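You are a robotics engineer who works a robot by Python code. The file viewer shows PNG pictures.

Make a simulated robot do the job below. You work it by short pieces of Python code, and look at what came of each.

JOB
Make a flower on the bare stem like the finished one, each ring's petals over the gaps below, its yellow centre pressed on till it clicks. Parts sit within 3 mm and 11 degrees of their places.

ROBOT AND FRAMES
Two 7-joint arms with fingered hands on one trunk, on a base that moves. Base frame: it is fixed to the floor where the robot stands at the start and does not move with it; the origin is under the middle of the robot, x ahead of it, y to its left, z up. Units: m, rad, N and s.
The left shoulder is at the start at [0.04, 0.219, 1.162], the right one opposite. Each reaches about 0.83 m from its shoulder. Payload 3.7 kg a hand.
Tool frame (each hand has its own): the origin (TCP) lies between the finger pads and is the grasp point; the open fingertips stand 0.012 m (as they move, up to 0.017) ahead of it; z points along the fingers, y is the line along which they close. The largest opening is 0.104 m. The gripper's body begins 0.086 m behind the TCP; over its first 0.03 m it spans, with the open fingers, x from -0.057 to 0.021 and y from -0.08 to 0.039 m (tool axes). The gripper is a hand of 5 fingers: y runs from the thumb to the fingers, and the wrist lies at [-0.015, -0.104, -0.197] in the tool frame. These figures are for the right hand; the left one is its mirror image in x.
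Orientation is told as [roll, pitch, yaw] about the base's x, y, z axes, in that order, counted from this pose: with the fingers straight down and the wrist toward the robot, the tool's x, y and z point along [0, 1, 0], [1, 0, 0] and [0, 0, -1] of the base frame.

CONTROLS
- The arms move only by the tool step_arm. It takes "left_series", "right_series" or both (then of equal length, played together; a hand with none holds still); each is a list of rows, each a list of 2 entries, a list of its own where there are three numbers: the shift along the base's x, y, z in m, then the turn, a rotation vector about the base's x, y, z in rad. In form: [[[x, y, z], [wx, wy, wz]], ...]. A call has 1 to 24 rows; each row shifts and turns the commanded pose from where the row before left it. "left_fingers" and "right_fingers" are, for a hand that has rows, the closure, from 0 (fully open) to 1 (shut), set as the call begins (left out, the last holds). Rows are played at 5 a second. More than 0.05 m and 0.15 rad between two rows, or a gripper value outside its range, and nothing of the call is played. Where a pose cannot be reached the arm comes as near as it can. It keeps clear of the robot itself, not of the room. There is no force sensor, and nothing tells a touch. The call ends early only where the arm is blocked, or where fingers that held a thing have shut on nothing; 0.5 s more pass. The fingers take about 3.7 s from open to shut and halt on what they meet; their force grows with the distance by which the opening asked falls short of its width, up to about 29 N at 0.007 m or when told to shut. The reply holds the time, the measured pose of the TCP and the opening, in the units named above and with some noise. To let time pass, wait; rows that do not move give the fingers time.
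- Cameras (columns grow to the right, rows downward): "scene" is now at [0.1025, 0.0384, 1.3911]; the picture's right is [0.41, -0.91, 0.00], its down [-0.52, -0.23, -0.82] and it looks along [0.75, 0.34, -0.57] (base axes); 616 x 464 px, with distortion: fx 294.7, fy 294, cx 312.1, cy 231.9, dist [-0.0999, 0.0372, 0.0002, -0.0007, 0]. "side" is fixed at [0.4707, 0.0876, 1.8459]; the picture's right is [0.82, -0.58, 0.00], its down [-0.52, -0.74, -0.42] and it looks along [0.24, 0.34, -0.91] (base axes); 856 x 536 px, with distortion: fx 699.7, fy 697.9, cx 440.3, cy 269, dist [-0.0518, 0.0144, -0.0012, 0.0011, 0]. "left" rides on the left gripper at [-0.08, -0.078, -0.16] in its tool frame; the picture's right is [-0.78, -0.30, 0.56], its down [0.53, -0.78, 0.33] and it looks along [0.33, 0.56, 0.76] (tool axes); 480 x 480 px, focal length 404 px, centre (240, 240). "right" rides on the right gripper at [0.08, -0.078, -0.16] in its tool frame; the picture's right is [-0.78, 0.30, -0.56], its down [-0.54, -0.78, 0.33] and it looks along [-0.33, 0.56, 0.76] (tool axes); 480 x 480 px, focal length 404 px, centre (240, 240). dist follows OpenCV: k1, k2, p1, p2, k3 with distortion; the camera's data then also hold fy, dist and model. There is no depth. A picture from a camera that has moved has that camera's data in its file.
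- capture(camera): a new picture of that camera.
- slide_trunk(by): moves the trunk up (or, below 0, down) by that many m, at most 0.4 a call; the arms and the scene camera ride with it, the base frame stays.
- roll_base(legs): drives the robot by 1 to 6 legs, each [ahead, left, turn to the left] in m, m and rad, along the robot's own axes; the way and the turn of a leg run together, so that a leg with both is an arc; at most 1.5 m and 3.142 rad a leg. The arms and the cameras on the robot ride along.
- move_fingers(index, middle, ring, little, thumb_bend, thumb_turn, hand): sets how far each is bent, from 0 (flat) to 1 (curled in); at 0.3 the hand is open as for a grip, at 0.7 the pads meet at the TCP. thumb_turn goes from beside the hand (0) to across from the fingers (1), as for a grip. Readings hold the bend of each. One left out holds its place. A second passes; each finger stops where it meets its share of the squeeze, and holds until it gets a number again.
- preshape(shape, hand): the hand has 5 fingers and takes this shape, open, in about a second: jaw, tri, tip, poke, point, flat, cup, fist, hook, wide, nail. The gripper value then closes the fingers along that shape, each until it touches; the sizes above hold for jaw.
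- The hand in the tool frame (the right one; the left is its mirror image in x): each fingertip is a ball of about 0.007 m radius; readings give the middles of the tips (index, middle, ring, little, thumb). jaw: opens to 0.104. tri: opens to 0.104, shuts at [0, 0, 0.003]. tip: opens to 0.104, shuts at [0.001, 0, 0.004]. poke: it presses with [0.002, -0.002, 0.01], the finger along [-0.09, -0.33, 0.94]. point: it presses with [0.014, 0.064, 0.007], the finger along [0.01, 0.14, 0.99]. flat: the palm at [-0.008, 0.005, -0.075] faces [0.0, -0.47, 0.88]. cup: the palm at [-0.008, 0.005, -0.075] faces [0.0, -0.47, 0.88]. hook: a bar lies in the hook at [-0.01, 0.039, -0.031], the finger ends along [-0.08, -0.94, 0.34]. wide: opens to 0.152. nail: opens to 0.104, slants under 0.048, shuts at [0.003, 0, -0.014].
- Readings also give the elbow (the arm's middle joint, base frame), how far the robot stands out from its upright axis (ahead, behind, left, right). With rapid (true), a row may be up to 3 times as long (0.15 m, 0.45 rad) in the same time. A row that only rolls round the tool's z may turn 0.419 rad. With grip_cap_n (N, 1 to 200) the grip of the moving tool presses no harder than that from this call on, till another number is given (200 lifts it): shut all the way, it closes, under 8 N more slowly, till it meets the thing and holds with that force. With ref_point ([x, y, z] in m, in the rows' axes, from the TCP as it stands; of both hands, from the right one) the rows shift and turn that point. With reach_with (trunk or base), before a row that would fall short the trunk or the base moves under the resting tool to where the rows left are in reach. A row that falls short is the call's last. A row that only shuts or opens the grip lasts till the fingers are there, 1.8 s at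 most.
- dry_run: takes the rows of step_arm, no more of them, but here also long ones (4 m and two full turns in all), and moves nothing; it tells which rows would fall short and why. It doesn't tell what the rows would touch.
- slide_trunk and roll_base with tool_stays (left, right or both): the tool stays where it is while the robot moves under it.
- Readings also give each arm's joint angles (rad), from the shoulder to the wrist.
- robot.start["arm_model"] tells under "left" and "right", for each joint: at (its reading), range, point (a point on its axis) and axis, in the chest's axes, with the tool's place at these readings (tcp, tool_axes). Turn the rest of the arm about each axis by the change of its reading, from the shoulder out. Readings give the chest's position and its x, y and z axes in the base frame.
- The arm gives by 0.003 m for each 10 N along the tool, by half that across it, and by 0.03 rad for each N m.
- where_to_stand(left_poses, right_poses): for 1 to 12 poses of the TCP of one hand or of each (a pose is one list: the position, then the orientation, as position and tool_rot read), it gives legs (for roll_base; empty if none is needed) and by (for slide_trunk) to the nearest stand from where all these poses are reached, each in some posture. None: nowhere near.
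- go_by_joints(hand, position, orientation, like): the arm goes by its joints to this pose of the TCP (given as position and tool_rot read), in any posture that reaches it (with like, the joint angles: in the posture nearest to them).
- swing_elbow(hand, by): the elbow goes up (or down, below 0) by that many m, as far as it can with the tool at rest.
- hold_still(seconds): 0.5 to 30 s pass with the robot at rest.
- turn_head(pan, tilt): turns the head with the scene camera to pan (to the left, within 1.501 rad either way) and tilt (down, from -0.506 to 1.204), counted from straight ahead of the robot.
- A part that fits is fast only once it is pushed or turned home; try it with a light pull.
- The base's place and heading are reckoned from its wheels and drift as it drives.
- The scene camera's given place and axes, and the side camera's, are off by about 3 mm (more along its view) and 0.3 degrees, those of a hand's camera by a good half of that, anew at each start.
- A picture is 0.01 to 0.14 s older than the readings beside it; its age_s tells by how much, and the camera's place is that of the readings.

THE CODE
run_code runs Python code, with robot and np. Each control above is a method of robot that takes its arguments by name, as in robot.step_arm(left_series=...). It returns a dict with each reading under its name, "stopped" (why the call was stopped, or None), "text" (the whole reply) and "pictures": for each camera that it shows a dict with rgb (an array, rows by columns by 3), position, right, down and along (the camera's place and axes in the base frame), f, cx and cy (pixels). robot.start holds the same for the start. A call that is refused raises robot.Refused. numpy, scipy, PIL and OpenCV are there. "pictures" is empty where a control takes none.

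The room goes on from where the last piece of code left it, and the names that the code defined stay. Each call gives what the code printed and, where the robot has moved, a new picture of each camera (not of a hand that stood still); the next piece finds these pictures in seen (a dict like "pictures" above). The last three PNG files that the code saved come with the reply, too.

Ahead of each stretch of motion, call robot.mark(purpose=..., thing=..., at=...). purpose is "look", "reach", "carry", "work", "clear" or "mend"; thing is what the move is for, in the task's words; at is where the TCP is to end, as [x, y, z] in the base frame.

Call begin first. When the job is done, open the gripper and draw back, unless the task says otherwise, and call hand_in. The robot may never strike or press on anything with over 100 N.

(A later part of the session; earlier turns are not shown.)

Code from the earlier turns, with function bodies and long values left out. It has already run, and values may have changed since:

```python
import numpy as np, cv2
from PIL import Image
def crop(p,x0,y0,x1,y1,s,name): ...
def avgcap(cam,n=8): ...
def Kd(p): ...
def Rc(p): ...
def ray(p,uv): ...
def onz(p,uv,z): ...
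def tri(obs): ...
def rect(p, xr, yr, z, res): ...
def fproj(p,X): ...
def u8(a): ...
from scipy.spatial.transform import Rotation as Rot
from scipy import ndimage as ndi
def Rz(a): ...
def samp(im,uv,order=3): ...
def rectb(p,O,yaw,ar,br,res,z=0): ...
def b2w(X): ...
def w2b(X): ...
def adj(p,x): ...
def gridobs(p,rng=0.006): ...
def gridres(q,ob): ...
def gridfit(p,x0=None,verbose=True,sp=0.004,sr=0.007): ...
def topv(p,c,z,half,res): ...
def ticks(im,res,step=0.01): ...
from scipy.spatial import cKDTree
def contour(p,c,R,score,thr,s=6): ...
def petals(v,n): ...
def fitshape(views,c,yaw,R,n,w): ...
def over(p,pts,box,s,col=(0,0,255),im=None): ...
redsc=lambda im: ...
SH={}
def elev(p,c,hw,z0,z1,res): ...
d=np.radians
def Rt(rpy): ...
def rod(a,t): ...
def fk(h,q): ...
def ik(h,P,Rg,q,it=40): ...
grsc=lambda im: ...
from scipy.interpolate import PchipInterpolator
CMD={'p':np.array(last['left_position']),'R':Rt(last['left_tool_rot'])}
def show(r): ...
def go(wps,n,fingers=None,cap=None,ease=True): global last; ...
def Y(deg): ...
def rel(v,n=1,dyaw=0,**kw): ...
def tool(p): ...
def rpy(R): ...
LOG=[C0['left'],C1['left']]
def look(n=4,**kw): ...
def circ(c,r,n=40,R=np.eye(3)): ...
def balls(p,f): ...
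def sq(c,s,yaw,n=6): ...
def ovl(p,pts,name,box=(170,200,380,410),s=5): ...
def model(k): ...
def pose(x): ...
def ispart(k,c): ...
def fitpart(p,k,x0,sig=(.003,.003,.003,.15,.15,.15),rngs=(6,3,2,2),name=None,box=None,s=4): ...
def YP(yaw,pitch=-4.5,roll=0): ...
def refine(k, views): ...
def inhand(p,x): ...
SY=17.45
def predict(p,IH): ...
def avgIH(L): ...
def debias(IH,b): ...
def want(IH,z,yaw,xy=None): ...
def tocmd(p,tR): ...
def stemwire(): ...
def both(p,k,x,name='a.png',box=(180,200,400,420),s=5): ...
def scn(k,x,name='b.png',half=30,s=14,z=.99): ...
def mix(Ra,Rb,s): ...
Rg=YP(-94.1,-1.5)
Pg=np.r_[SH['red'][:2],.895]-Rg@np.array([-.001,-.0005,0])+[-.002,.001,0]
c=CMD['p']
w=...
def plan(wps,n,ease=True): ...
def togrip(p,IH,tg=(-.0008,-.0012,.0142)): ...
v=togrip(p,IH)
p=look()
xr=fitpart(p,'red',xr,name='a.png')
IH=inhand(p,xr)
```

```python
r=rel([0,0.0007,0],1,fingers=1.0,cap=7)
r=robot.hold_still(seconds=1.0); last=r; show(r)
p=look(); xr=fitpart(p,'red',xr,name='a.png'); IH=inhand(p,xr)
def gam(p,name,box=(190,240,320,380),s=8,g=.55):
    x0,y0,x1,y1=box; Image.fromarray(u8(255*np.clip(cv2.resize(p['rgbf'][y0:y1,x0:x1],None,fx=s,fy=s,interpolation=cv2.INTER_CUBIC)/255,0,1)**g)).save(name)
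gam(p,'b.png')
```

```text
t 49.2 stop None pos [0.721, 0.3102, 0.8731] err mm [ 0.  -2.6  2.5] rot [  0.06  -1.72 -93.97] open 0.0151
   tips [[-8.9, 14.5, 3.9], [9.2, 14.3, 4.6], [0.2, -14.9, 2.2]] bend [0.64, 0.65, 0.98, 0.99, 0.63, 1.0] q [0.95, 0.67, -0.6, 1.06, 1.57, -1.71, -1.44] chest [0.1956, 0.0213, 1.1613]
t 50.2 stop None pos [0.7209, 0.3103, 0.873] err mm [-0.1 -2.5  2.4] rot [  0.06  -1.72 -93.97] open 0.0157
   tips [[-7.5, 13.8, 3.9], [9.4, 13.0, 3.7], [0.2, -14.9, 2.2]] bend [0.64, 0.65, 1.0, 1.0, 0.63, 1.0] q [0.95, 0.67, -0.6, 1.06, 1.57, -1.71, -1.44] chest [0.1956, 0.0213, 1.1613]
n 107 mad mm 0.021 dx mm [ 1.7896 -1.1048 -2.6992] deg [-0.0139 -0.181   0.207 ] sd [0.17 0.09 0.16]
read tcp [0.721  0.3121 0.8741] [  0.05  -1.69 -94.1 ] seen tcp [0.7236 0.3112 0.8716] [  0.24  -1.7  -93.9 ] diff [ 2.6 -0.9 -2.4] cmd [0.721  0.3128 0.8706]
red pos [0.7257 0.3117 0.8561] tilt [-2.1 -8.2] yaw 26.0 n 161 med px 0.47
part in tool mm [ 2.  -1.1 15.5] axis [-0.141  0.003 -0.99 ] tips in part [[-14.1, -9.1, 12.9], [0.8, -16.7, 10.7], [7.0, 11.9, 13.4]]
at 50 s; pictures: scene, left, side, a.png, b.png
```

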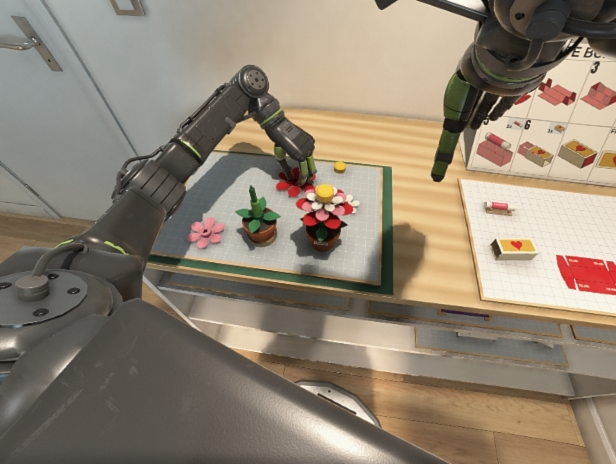

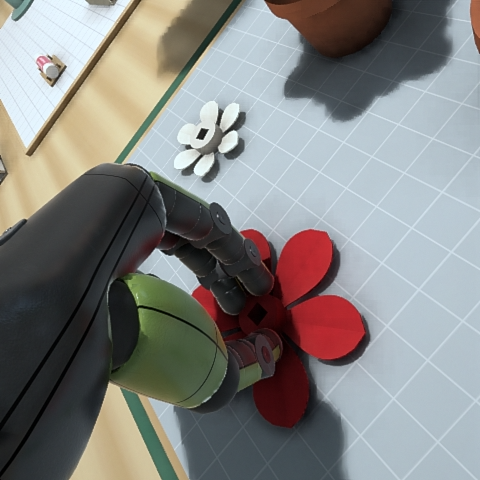

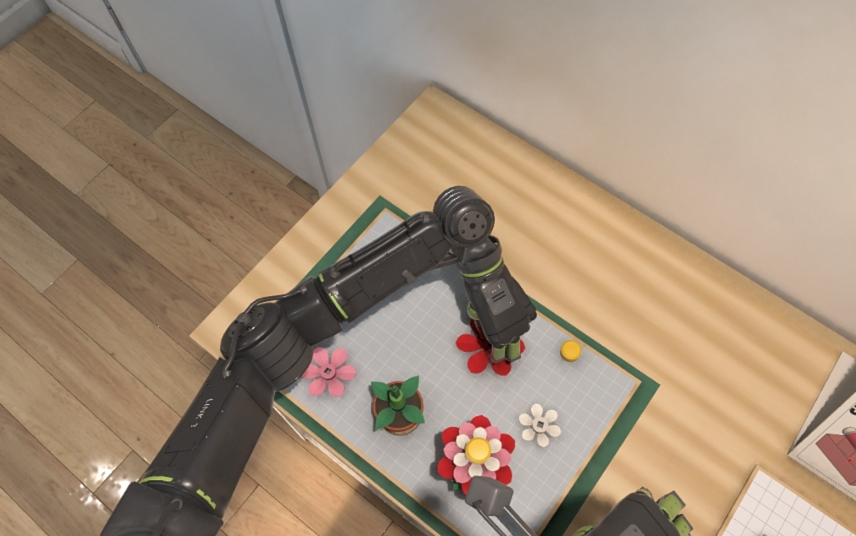

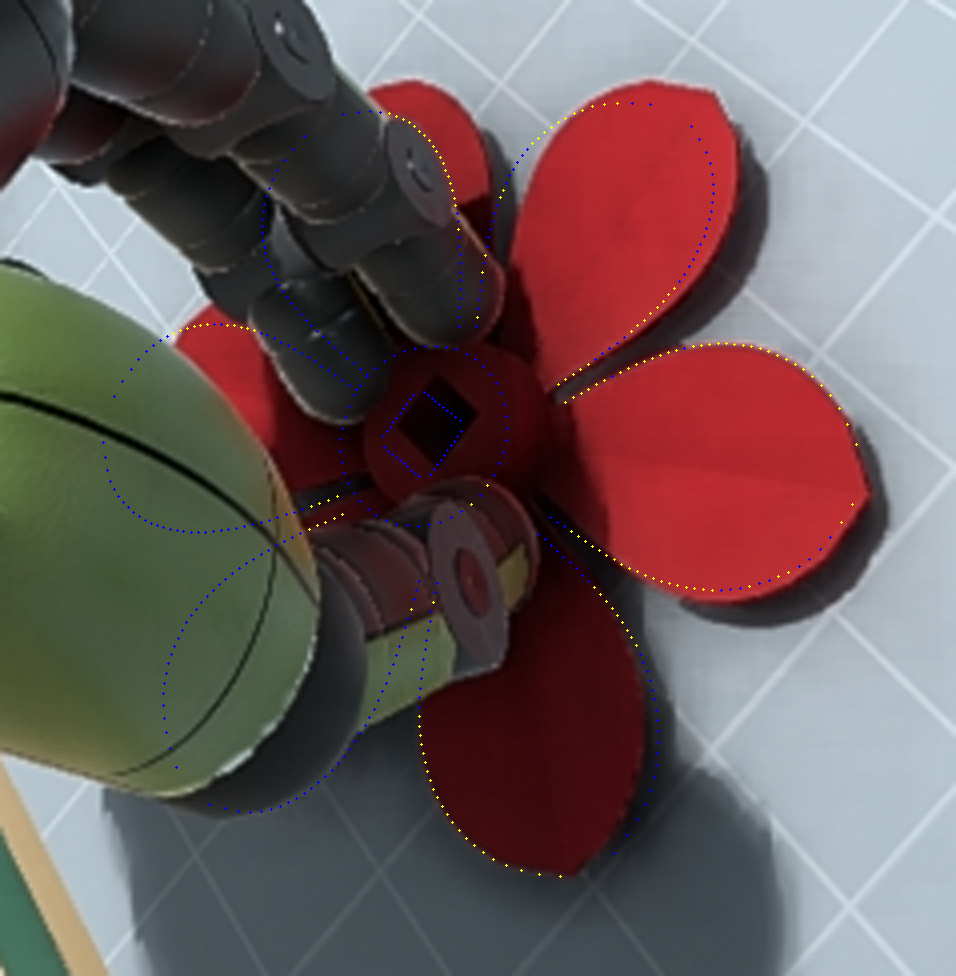

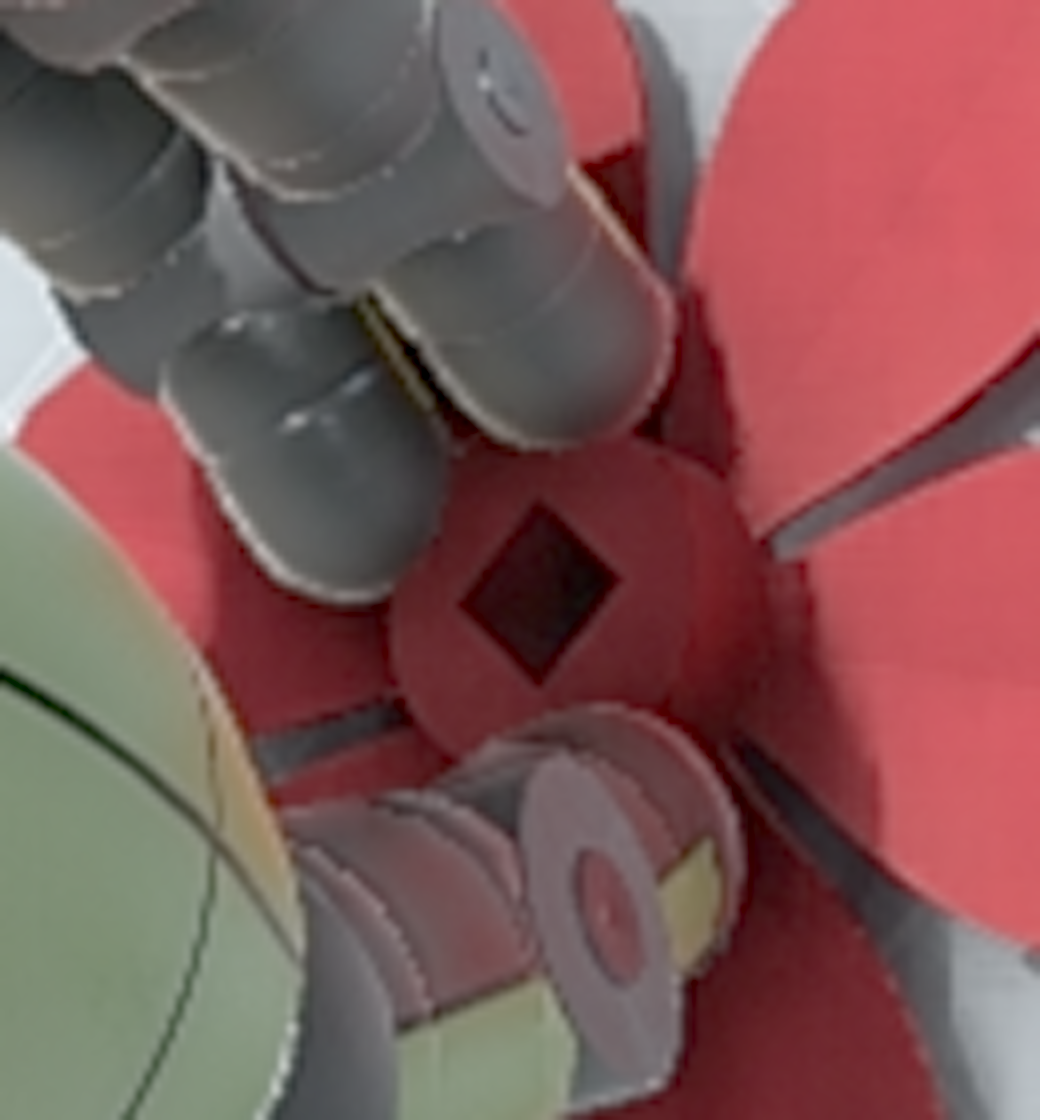

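```python
def ispart(k,c):
    R,G,Bl=c[...,0],c[...,1],c[...,2]
    if k=='leaf': return (G>1.35*R)&(Bl>1.02*R)&(G>1.15*Bl)
    if k=='tube': return (G>1.25*R)&(G>1.3*Bl)
    if k=='red': return (R>2.4*G)&(R>20)
    if k=='pink': return (R>1.22*G)&(R<2.6*G)&(Bl>1.05*G)&(R>35)
    if k=='white': return (R>70)&(R>0.93*Bl)&(Bl>0.85*R)&(G>0.88*R)
def coarse(p,k,x0,dxy=.004,dyaw=14):
    P,Tn,kind=model(k); im=np.sqrt(np.clip(p['rgbf'],0,255))
    gx=np.stack([ndi.gaussian_filter(im[...,j],1.2,order=(0,1)) for j in range(3)],-1); gy=np.stack([ndi.gaussian_filter(im[...,j],1.2,order=(1,0)) for j in range(3)],-1)
    best=(-1,None); wt=np.where(kind==1,3,1)
    for a in np.arange(-dyaw,dyaw+.1,1.5):
        x=np.array(x0,float); x[5]+=d(a); R,t=pose(x); W=P@R.T+t; uv=fproj(p,W); tn=fproj(p,W+1e-4*Tn@R.T)-uv; tn/=np.linalg.norm(tn,axis=1)[:,None]
        ex=fproj(p,W+[.001,0,0])-uv; ey=fproj(p,W+[0,.001,0])-uv
        for i in np.arange(-dxy,dxy+1e-6,.0005):
            for j in np.arange(-dxy,dxy+1e-6,.0005):
                u=np.clip((uv+ex*i*1000+ey*j*1000).astype(int),0,[im.shape[1]-1,im.shape[0]-1])
                s=(wt*np.minimum(np.linalg.norm(gx[u[:,1],u[:,0]]*tn[:,1:2]-gy[u[:,1],u[:,0]]*tn[:,0:1],axis=1),1.5)).sum()
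                if s>best[0]: best=(s,x+[i,j,0,0,0,0])
    return best[1]
def fit2(p,k,x0,**kw): return fitpart(p,k,coarse(p,k,x0),rngs=(3,2,2,2),**kw)
xr=fit2(p,'red',np.r_[.7228,.311,.856,0,0,d(26)],name='a.png'); IH=inhand(p,xr)
```

```text
red pos [0.7215 0.3116 0.8562] tilt [-0.8 -0.2] yaw 20.2 n 290 med px 0.27
part in tool mm [-2.2 -0.7 15.4] axis [-0.     0.015 -1.   ] tips in part [[-10.6, -10.9, 11.7], [5.1, -17.1, 11.9], [8.1, 12.2, 13.0]]
at 50 s; pictures: a.png
```

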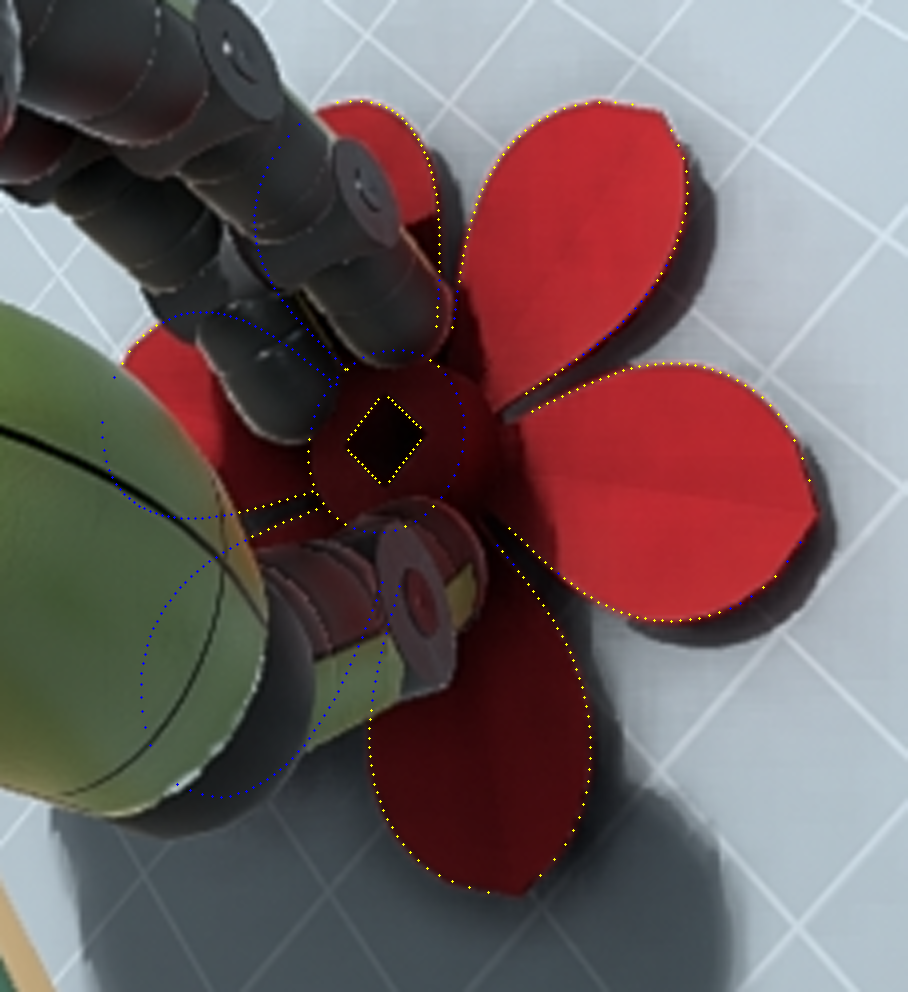

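```python
robot.mark(purpose='carry',thing='red petal ring',at=[0.556,0.304,0.98])
r=rel([0,0,.022],5)
p=look(); x=fit2(p,'red',predict(p,IH),name='a.png'); IH=inhand(p,x); gam(p,'b.png')
g=tocmd(p,want(IH,1.012,SY+90)); print(g[0],rpy(g[1])); c=CMD['p']
w=[(c+[-.004,.004,.06],mix(CMD['R'],g[1],.12)),([.685,.32,1.03],mix(CMD['R'],g[1],.45)),([.61,.312,1.045],mix(CMD['R'],g[1],.82)),g]
print(robot.dry_run(left_series=plan(w,16)[0]+[[[0,0,-.048],[0,0,0]]])['text'])
q=np.array([0.08, 1.34, 0.29, 2.35, 1.5, -1.31, 0.26])
for z in (1.03,.98):
    q,e,_=ik('left',np.r_[g[0][:2],z]-last['chest position']-[.003,.003,-.003],g[1],q); print(q,e)
```

```text
t 51.6 stop stopped in row 5 (left hand): the held thing left the tool; the commanded pose is now the measured one pos [0.7223, 0.3118, 0.8944] err mm [ 1.3 -1.   1.8] rot [  0.06  -1.72 -93.97] open 0.0016
   tips [[-9.1, 7.4, 4.1], [9.4, 5.1, 4.3], [0.0, -8.7, 2.8]] bend [0.7, 0.7, 0.95, 0.96, 0.68, 1.0] q [0.98, 0.68, -0.59, 1.09, 1.57, -1.74, -1.41] chest [0.1958, 0.0216, 1.1613]
time_s: 51.6
left_position: [0.7223, 0.3118, 0.8944]
left_tool_rot: [0.001, -0.03, -1.64]
left_opening: 0.0016
left_shape: tri
left_bend: [0.7, 0.7, 0.95, 0.96, 0.68, 1.0]
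left_fingertips: [[-0.0091, 0.0074, 0.0041], [0.0094, 0.0051, 0.0043], [0.0248, -0.0064, -0.0563], [0.0358, -0.0088, -0.0619], [0.0, -0.0087, 0.0028]]
left_joint angles: [0.979, 0.684, -0.592, 1.086, 1.574, -1.738, -1.407]
left_elbow: [0.4509, 0.4313, 1.0362]
right_position: [0.6196, 0.0305, 1.1409]
right_tool_rot: [-0.001, 0.001, -0.001]
right_opening: 0.104
right_shape: jaw
right_bend: [0.3, 0.3, 0.3, 0.3, 0.3, 0.97]
right_fingertips: [[0.0057, 0.058, 0.0027], [-0.0113, 0.0588, 0.0038], [-0.0286, 0.0585, -0.0002], [-0.0428, 0.0572, -0.0189], [-0.0003, -0.0585, 0.0019]]
right_joint angles: [1.929, 0.29, -1.34, 1.873, -1.798, 1.787, -1.614]
right_elbow: [0.5214, -0.2695, 1.2723]
left joints allow a turn about the tool's z of: [1.571, -2.618]
trunk travel left (down, up): [-0.399, 0.073]
robot x, y, heading: [0.1935, 0.019, -0.002]
stands out: [0.595, 0.344, 0.488, 0.35]
chest position: [0.1958, 0.0216, 1.1613]
chest axes: [[1.0, -0.0012, -0.0026], [0.0011, 1.0, -0.0013], [0.0026, 0.0013, 1.0]]
head pan, tilt: [0.45, 0.949]
stopped in row 5 (left hand): the held thing left the tool; the commanded pose is now the measured one
n 108 mad mm 0.021 dx mm [ 1.8836 -1.6512 -1.23  ] deg [-0.0673 -0.1867  0.1058] sd [0.19 0.1  0.17]
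read tcp [0.7209 0.3133 0.8936] [  0.08  -1.66 -93.96] seen tcp [0.7235 0.3116 0.8928] [  0.27  -1.71 -93.86] diff [ 2.6 -1.7 -0.9] cmd [0.721  0.3128 0.8926]
red pos [0.7238 0.3074 0.8772] tilt [3.6 6.7] yaw 21.7 n 91 med px 0.59
part in tool mm [ 0.5  3.6 15.7] axis [ 0.125  0.084 -0.989] tips in part [[-11.2, 2.2, 10.5], [6.4, -3.6, 12.5], [3.9, 12.9, 11.6]]
[0.5486 0.3034 1.027 ] [ 6.95 -4.57 -8.74]
left hand would fall short: row 19, 20, 21 (row 19: joint 4 at its end (1 is at the shoulder); short by 0.006 m and 0.017 rad; the last pose is in reach with the trunk moved by -0.1 m; with reach_with the robot looks for a place from which the rows are in reach)
left fingertips at the last pose, as now bent (base frame): [[0.555, 0.293, 0.976], [0.555, 0.311, 0.978], [0.54, 0.322, 1.039], [0.539, 0.333, 1.046], [0.54, 0.305, 0.977]]
[ 0.0436  1.817   0.1624  2.4933  1.2066 -1.117   1.0005] 0.03651249998656146
[-0.0959  1.7848  0.061   2.4933  0.9353 -1.0616  1.1105] 0.053864960880984726
at 52 s; pictures: scene, left, side, a.png, b.png
```

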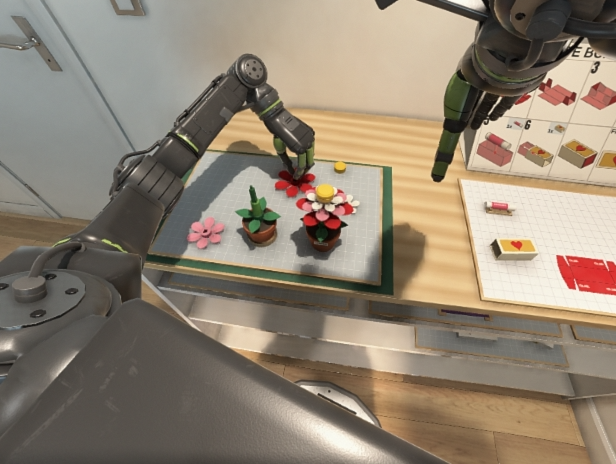

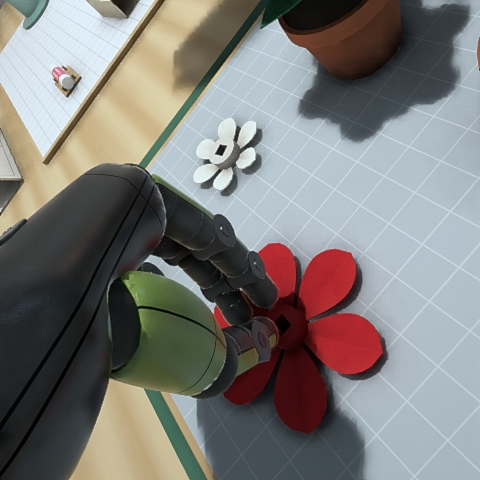

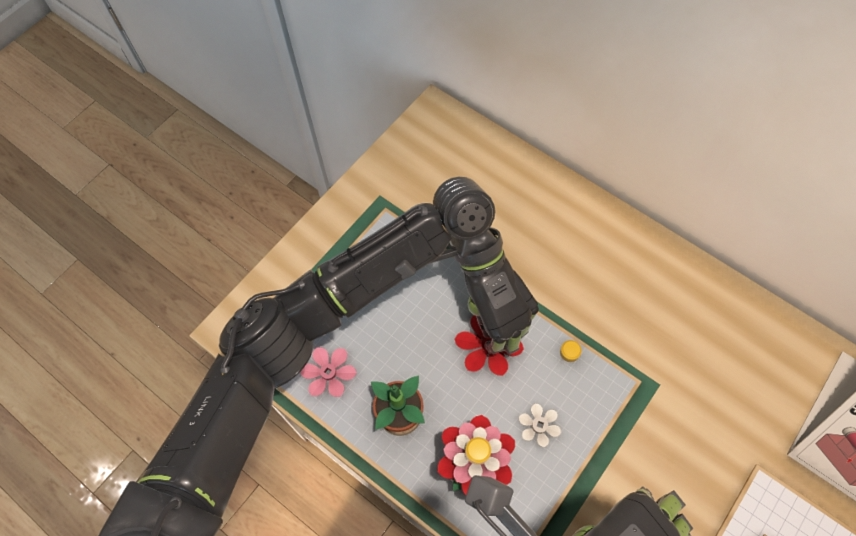

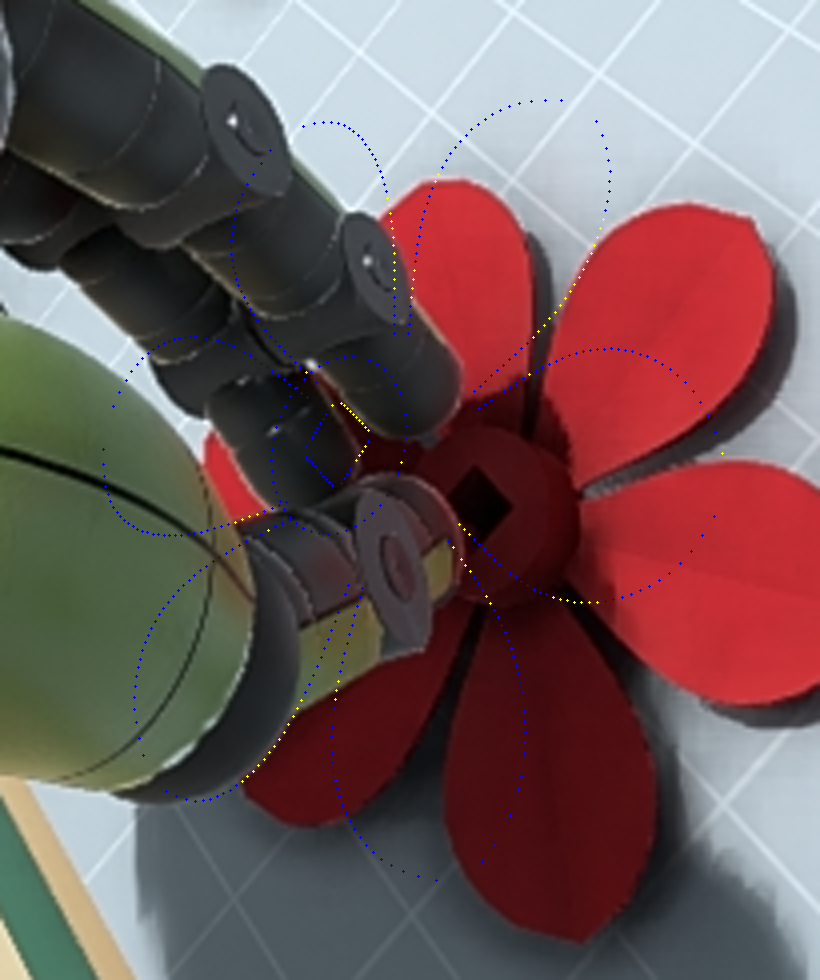

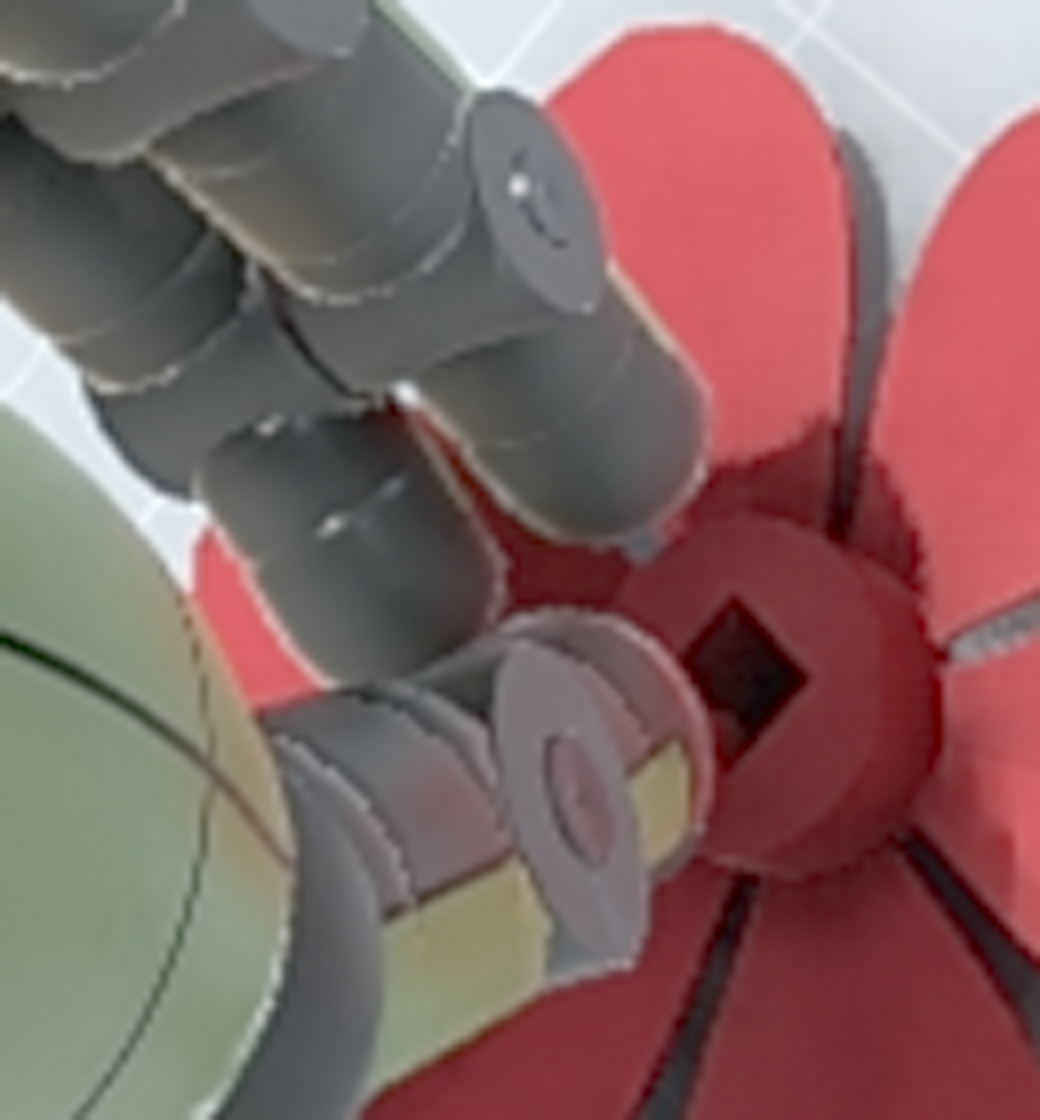

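```python
CMD['p']=np.array([0.7212,0.3128,0.8926])
xr=fit2(p,'red',np.r_[.7195,.3116,.856,0,0,d(19)],name='a.png')
def rimgrip(k,rb=.0065):
    M=petals(SH[k][3:],6)[:,:2]@Rz(d(30))[:2,:2].T; tr=cKDTree(M); o=[]
    for lat in (0,.0087):
        rr=np.arange(.07,.01,-.0001); ds,ii=tr.query(np.c_[rr,rr*0+lat]); j=np.argmax(ds<rb); o.append(rr[j]); print(k,'lat',lat,'ball r',round(rr[j],4),'contact',M[ii[j]],'z',petals(SH[k][3:],6)[ii[j],2])
    return o
rg=rimgrip('red'); rimgrip('pink')
yr=np.degrees(xr[5])
for yw in (yr-150,yr-30):
    Rg=YP(yw,-1); rows=plan([(np.r_[xr[:2],.895],Rg),(np.r_[xr[:2],.866],Rg)],12)[0]
    print(yw,robot.dry_run(left_series=rows)['text'].split('\n')[0])
    print(ik('left',np.r_[xr[:2],.868]-last['chest position']-[.003,.003,-.003],Rg,last['left_joint angles'],it=15)[:2])
```

```text
red pos [0.7208 0.3139 0.8563] tilt [-0.2 -0.4] yaw 16.3 n 341 med px 0.24
red lat 0 ball r 0.0408 contact [0.0374 0.0055] z 0.00792727561325198
red lat 0.0087 ball r 0.049 contact [0.0434 0.0118] z 0.008243731289970115
pink lat 0 ball r 0.0353 contact [0.0313 0.005 ] z 0.0066063349398052095
pink lat 0.0087 ball r 0.0419 contact [0.0359 0.0112] z 0.007059424091015723
-133.72656897103406 every row is in reach
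(array([ 1.2547,  0.4988, -1.0567,  0.6155,  1.6523, -1.9618, -2.1828]), np.float64(5.2745974169310145e-05))
-13.726568971034045 every row is in reach
(array([ 0.4242,  0.5158, -0.0754,  1.8052,  0.628 , -1.4915, -0.0193]), np.float64(1.2002944138087885e-05))
at 52 s; pictures: scene, side, a.png
```

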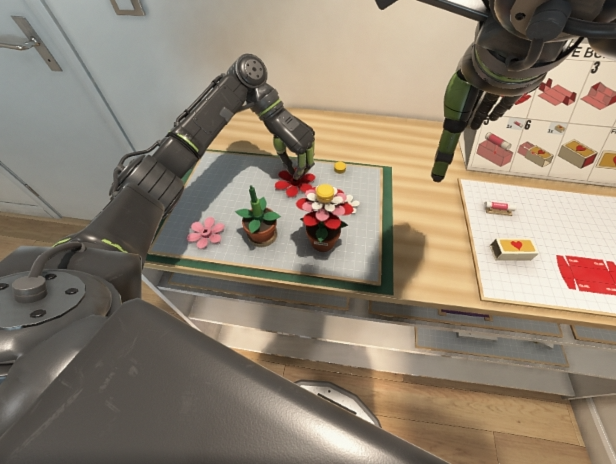

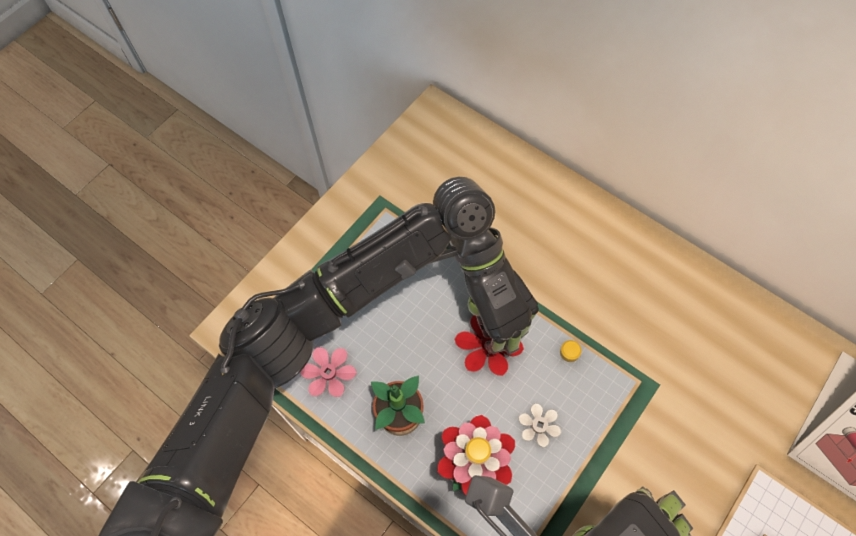

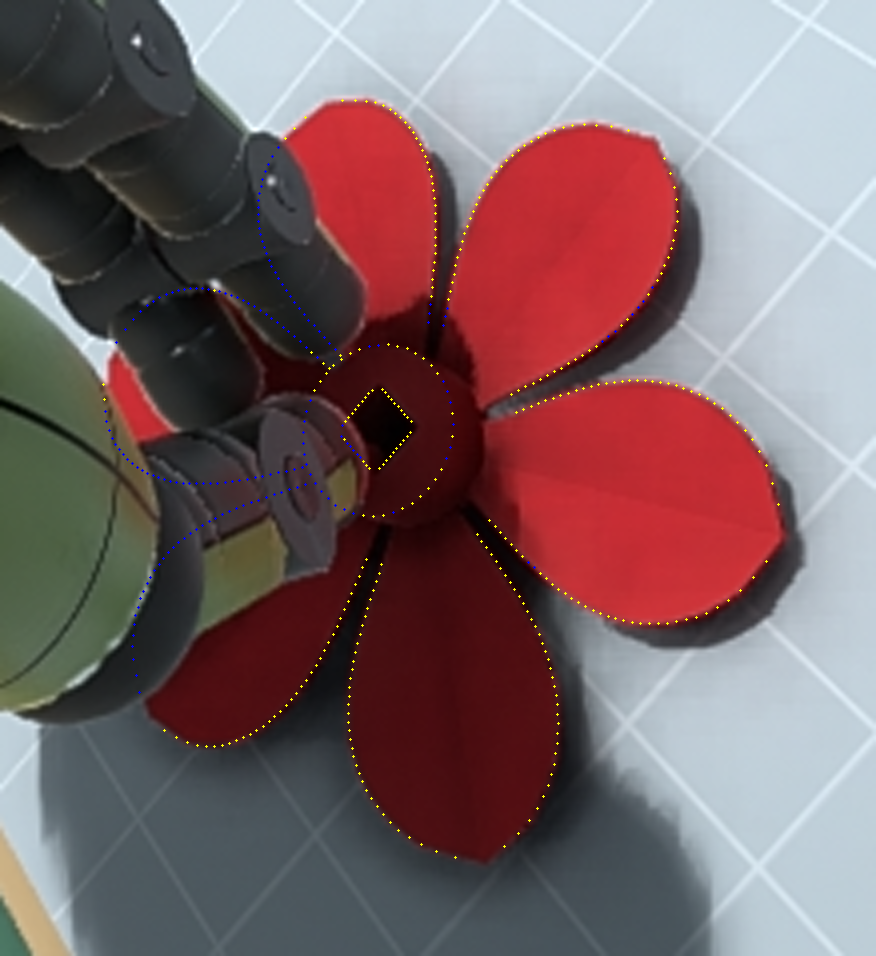

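```python
robot.mark(purpose='mend',thing='red petal ring',at=[0.718,0.311,0.867])
Rg=YP(yr-150,-.8); TG=np.array([-.0013,-.0053,.0105])
g=tocmd(p,(np.r_[xr[:2],.856]-Rg@TG+[0,0,.018],Rg))
r=go([(g[0]+[0,0,.006],mix(CMD['R'],g[1],.8)),g],15,fingers=0.12,cap=10)
print(r['left_elbow'])
p=look(); xr=fitpart(p,'red',xr,name='a.png'); IH=inhand(p,xr)
```

```text
t 55.2 stop None pos [0.7168, 0.3094, 0.8867] err mm [ 0.9 -1.1  2.3] rot [  -0.23   -1.03 -133.73] open 0.0916
   tips [[-9.2, 51.9, 3.9], [7.7, 53.3, 3.6], [-0.7, -53.5, 2.6]] bend [0.35, 0.35, 0.95, 0.96, 0.34, 0.98] q [1.24, 0.52, -0.96, 0.69, 1.6, -2.01, -2.12] chest [0.1967, 0.0219, 1.1611]
[0.5042, 0.381, 1.0815]
n 84 mad mm 0.017 dx mm [ 1.3899 -0.87   -2.2273] deg [-0.0761 -0.1115  0.0721] sd [0.21 0.13 0.16]
read tcp [0.716  0.3107 0.8865] [  -0.21   -0.99 -133.71] seen tcp [0.7179 0.3096 0.8844] [  -0.07   -0.97 -133.64] diff [ 1.8 -1.1 -2.1] cmd [0.7159 0.3105 0.8844]
red pos [0.7211 0.314  0.8562] tilt [-0.2  0.1] yaw 16.1 n 416 med px 0.23
part in tool mm [-0.7 -5.9 28.1] axis [-0.002  0.013 -1.   ] tips in part [[-53.9, -21.6, 25.0], [-46.6, -36.9, 25.3], [41.5, 24.1, 24.9]]
at 55 s; pictures: scene, left, side, a.png
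```

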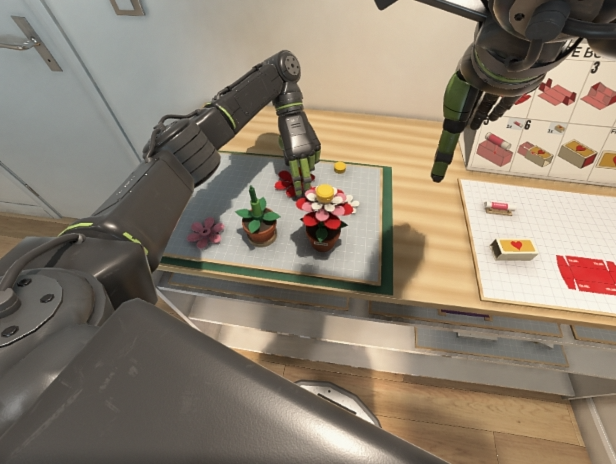

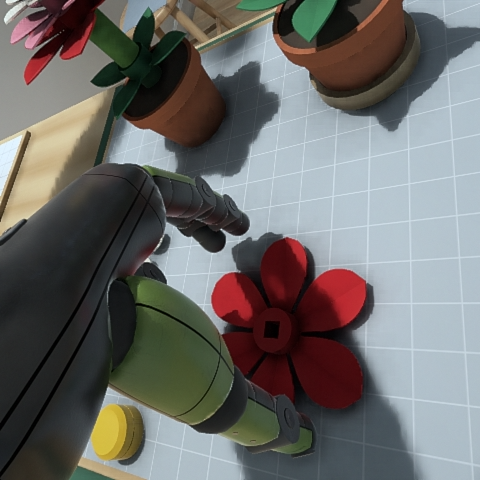

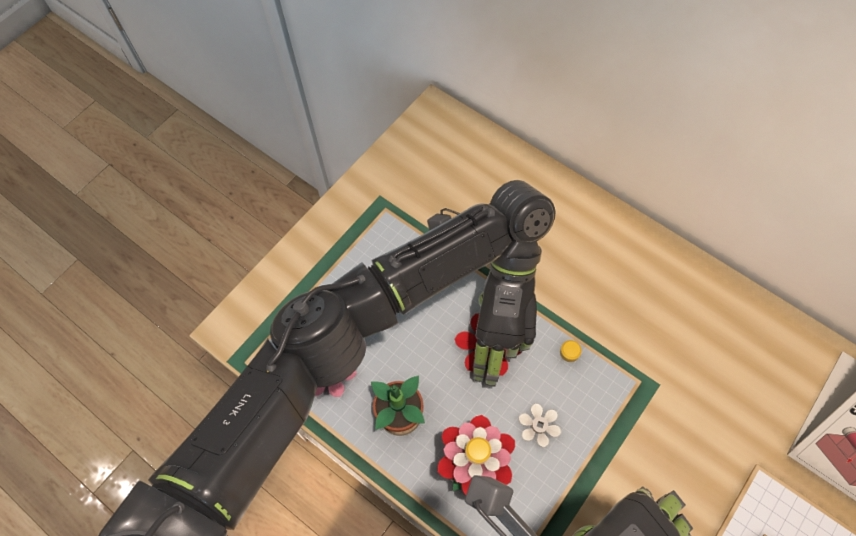

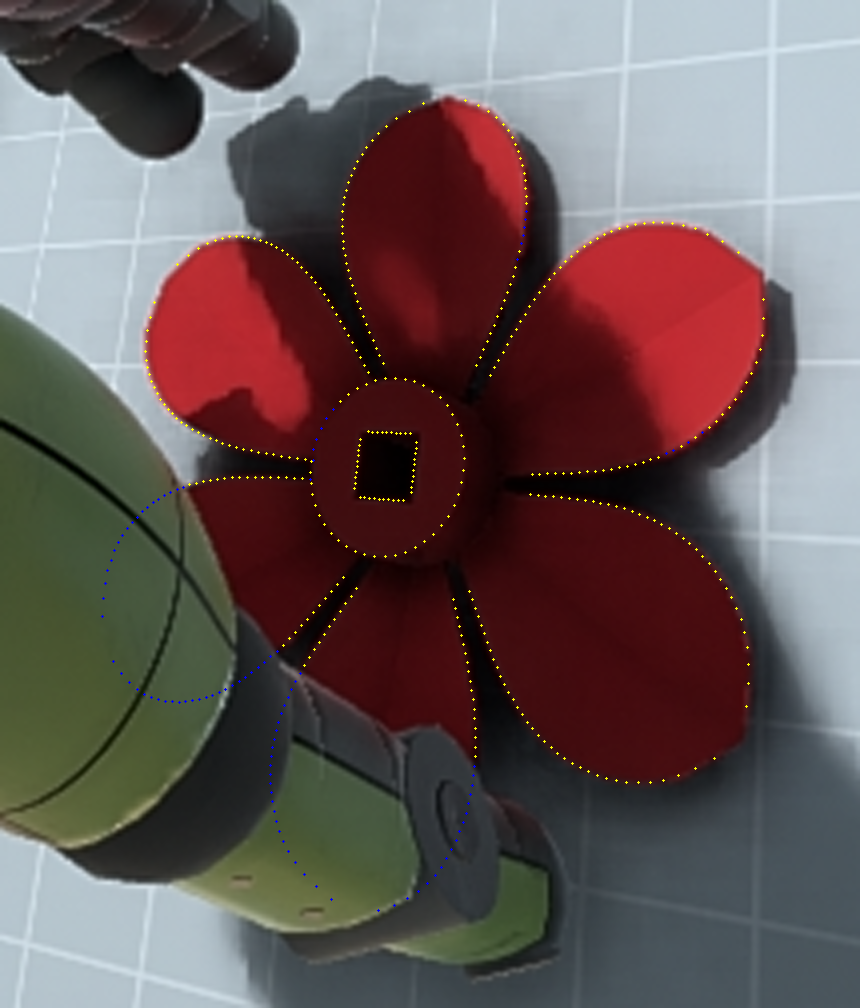

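```python
v=togrip(p,IH,(-.0011,-.0055,.0103))
r=rel(v,5)
p=look(); xr=fitpart(p,'red',xr); IH=inhand(p,xr)
if abs(xr[3])+abs(xr[4])<d(3):
    r=rel([0,0,0],1,fingers=1.0,cap=7)
    p=look(); xr=fit2(p,'red',xr,name='a.png'); IH=inhand(p,xr)
gam(p,'b.png',box=(150,170,400,480),s=4,g=.6)
```

```text
t 56.4 stop None pos [0.7167, 0.3116, 0.8685] err mm [0.4 1.3 1.9] rot [  -0.17   -1.03 -133.73] open 0.0916
   tips [[-9.2, 51.9, 3.9], [7.7, 53.3, 3.6], [-0.7, -53.5, 2.6]] bend [0.35, 0.35, 0.95, 0.96, 0.34, 0.98] q [1.22, 0.51, -0.96, 0.67, 1.59, -1.98, -2.15] chest [0.1966, 0.0219, 1.1611]
n 86 mad mm 0.014 dx mm [ 2.6182 -0.8278 -2.8356] deg [ 0.0145 -0.1969  0.0511] sd [0.18 0.08 0.15]
read tcp [0.7137 0.3103 0.8697] [  -0.19   -1.14 -133.64] seen tcp [0.717  0.3095 0.8669] [  -0.06   -0.99 -133.59] diff [ 3.3 -0.8 -2.9] cmd [0.7163 0.3103 0.8666]
red pos [0.7211 0.3142 0.8563] tilt [-0.2  0.3] yaw 16.2 n 373 med px 0.27
part in tool mm [-0.3 -6.4 10.5] axis [ 0.     0.011 -1.   ] tips in part [[-54.8, -21.6, 7.2], [-47.5, -36.9, 7.5], [40.6, 24.2, 7.3]]
t 57.9 stop None pos [0.7164, 0.3083, 0.8702] err mm [ 0.1 -2.   3.6] rot [  -0.23   -0.8  -133.79] open 0.0724
   tips [[-8.6, 41.3, 5.0], [9.4, 41.7, 3.9], [0.2, -45.1, 3.7]] bend [0.44, 0.43, 0.98, 0.99, 0.41, 0.99] q [1.22, 0.51, -0.96, 0.67, 1.59, -1.98, -2.15] chest [0.1965, 0.0218, 1.1611]
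n 89 mad mm 0.011 dx mm [ 1.5407 -2.6686 -2.8376] deg [-0.1036 -0.1387  0.1767] sd [0.19 0.08 0.16]
read tcp [0.7152 0.3125 0.8703] [  -0.2    -0.8  -133.78] seen tcp [0.7175 0.3095 0.8677] [  -0.03   -0.78 -133.61] diff [ 2.3 -3.  -2.6] cmd [0.7163 0.3103 0.8666]
red pos [0.7212 0.3156 0.8563] tilt [-0.9  1.1] yaw 15.7 n 386 med px 0.3
part in tool mm [-1.4 -7.1 11.3] axis [ 0.003 -0.012 -1.   ] tips in part [[-45.4, -18.6, 5.7], [-36.5, -34.3, 6.9], [33.4, 18.0, 8.1]]
at 58 s; pictures: scene, left, side, a.png, b.png
```

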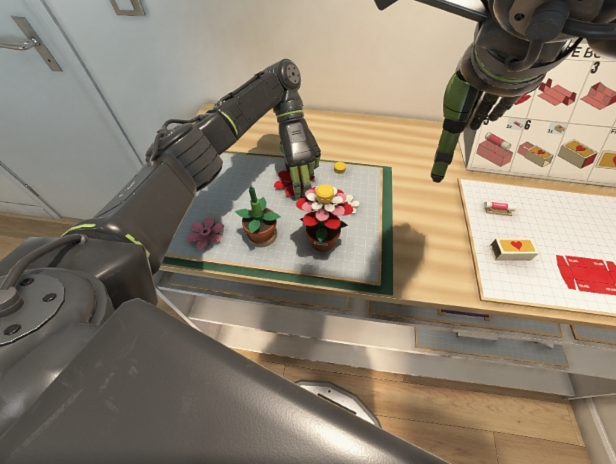

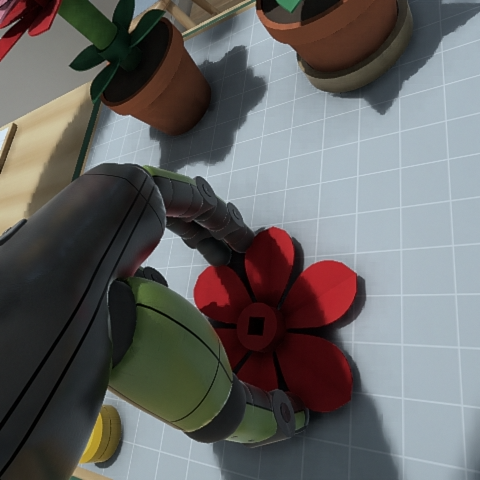

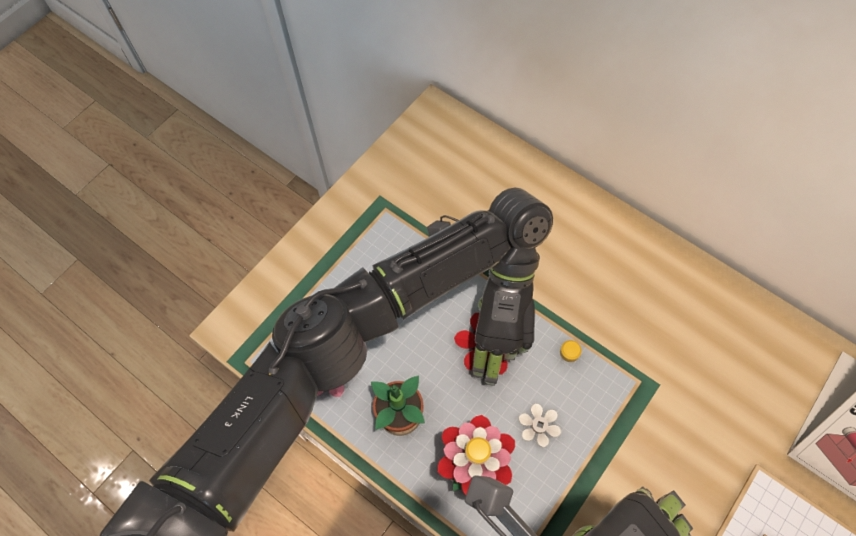

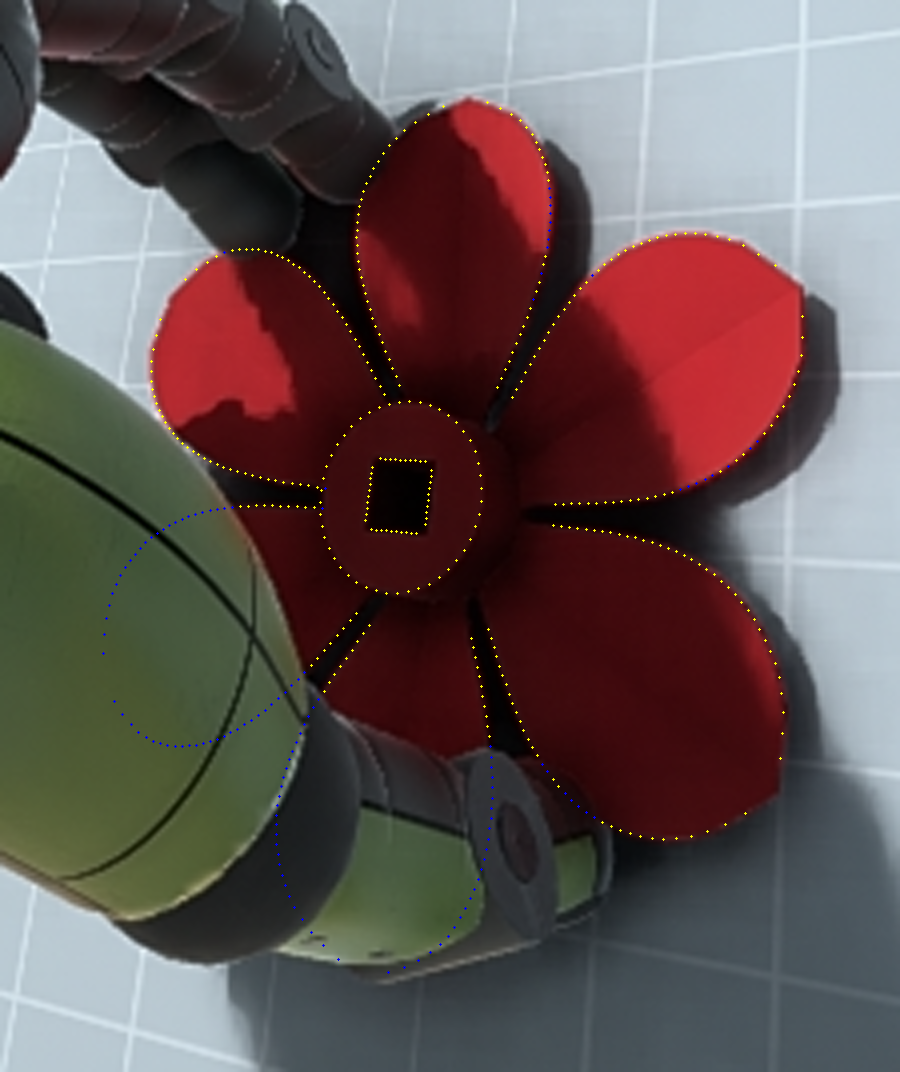

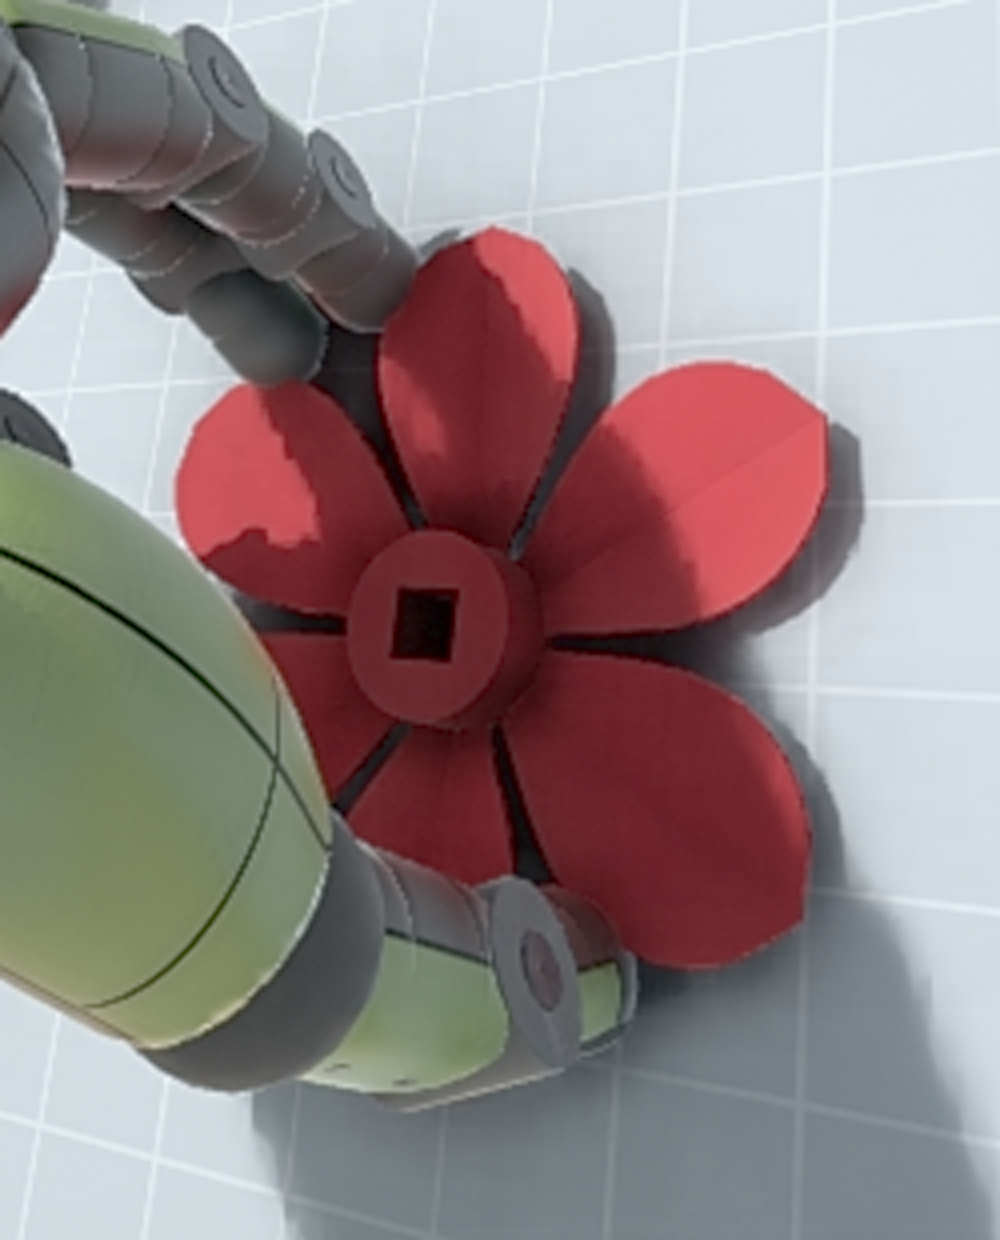

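```python
robot.mark(purpose='carry',thing='red petal ring',at=[0.56,0.30,0.976])
r=rel([0,0,.014],5)
p=look(); x=fit2(p,'red',predict(p,IH),name='a.png'); IH=inhand(p,x)
```

```text
t 59.2 stop stopped in row 5 (left hand): the held thing left the tool; the commanded pose is now the measured one pos [0.7162, 0.309, 0.8827] err mm [-0.1 -1.3  2.1] rot [  -0.17   -1.15 -133.67] open 0.0309
   tips [[-7.7, 20.0, 2.9], [8.7, 21.2, 2.5], [0.4, -20.5, 1.6]] bend [0.6, 0.59, 0.99, 1.0, 0.59, 1.0] q [1.25, 0.52, -1.02, 0.7, 1.65, -1.99, -2.12] chest [0.1975, 0.0208, 1.1604]
time_s: 59.2
left_position: [0.7162, 0.309, 0.8827]
left_tool_rot: [-0.003, -0.02, -2.333]
left_opening: 0.0309
left_shape: tri
left_bend: [0.6, 0.59, 0.99, 1.0, 0.59, 1.0]
left_fingertips: [[-0.0077, 0.02, 0.0029], [0.0087, 0.0212, 0.0025], [0.025, -0.0055, -0.061], [0.0361, -0.0084, -0.0673], [0.0004, -0.0205, 0.0016]]
left_joint angles: [1.253, 0.525, -1.021, 0.696, 1.651, -1.986, -2.121]
left_elbow: [0.5059, 0.3817, 1.0836]
right_position: [0.6196, 0.0305, 1.1411]
right_tool_rot: [-0.001, 0.001, -0.001]
right_opening: 0.104
right_shape: jaw
right_bend: [0.3, 0.3, 0.3, 0.3, 0.3, 0.97]
right_fingertips: [[0.0057, 0.058, 0.0027], [-0.0113, 0.0588, 0.0038], [-0.0286, 0.0585, -0.0002], [-0.0428, 0.0572, -0.0189], [-0.0003, -0.0585, 0.0019]]
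right_joint angles: [1.93, 0.288, -1.339, 1.871, -1.796, 1.789, -1.616]
right_elbow: [0.5198, -0.2732, 1.2739]
left joints allow a turn about the tool's z of: [0.873, -4.887]
trunk travel left (down, up): [-0.398, 0.074]
robot x, y, heading: [0.1934, 0.019, -0.002]
stands out: [0.659, 0.344, 0.438, 0.35]
chest position: [0.1975, 0.0208, 1.1604]
chest axes: [[1.0, -0.0012, -0.0028], [0.0012, 1.0, -0.0012], [0.0028, 0.0011, 1.0]]
head pan, tilt: [0.45, 0.949]
stopped in row 5 (left hand): the held thing left the tool; the commanded pose is now the measured one
n 91 mad mm 0.022 dx mm [ 1.0102 -0.1714 -1.158 ] deg [-0.0437 -0.1725  0.0274] sd [0.18 0.09 0.14]
read tcp [0.7161 0.3091 0.8814] [  -0.18   -1.02 -133.65] seen tcp [0.7176 0.3088 0.8803] [  -0.02   -0.94 -133.62] diff [ 1.5 -0.3 -1.1] cmd [0.7163 0.3103 0.8806]
red pos [0.7118 0.3129 0.8787] tilt [-22.8  29.1] yaw 7.8 n 420 med px 0.26
part in tool mm [-7.1  1.   1.6] axis [ 0.086 -0.582 -0.809] tips in part [[-11.4, -9.2, -12.2], [-2.6, -23.0, -11.2], [17.8, 5.4, 13.1]]
at 59 s; pictures: scene, left, side, a.png
```

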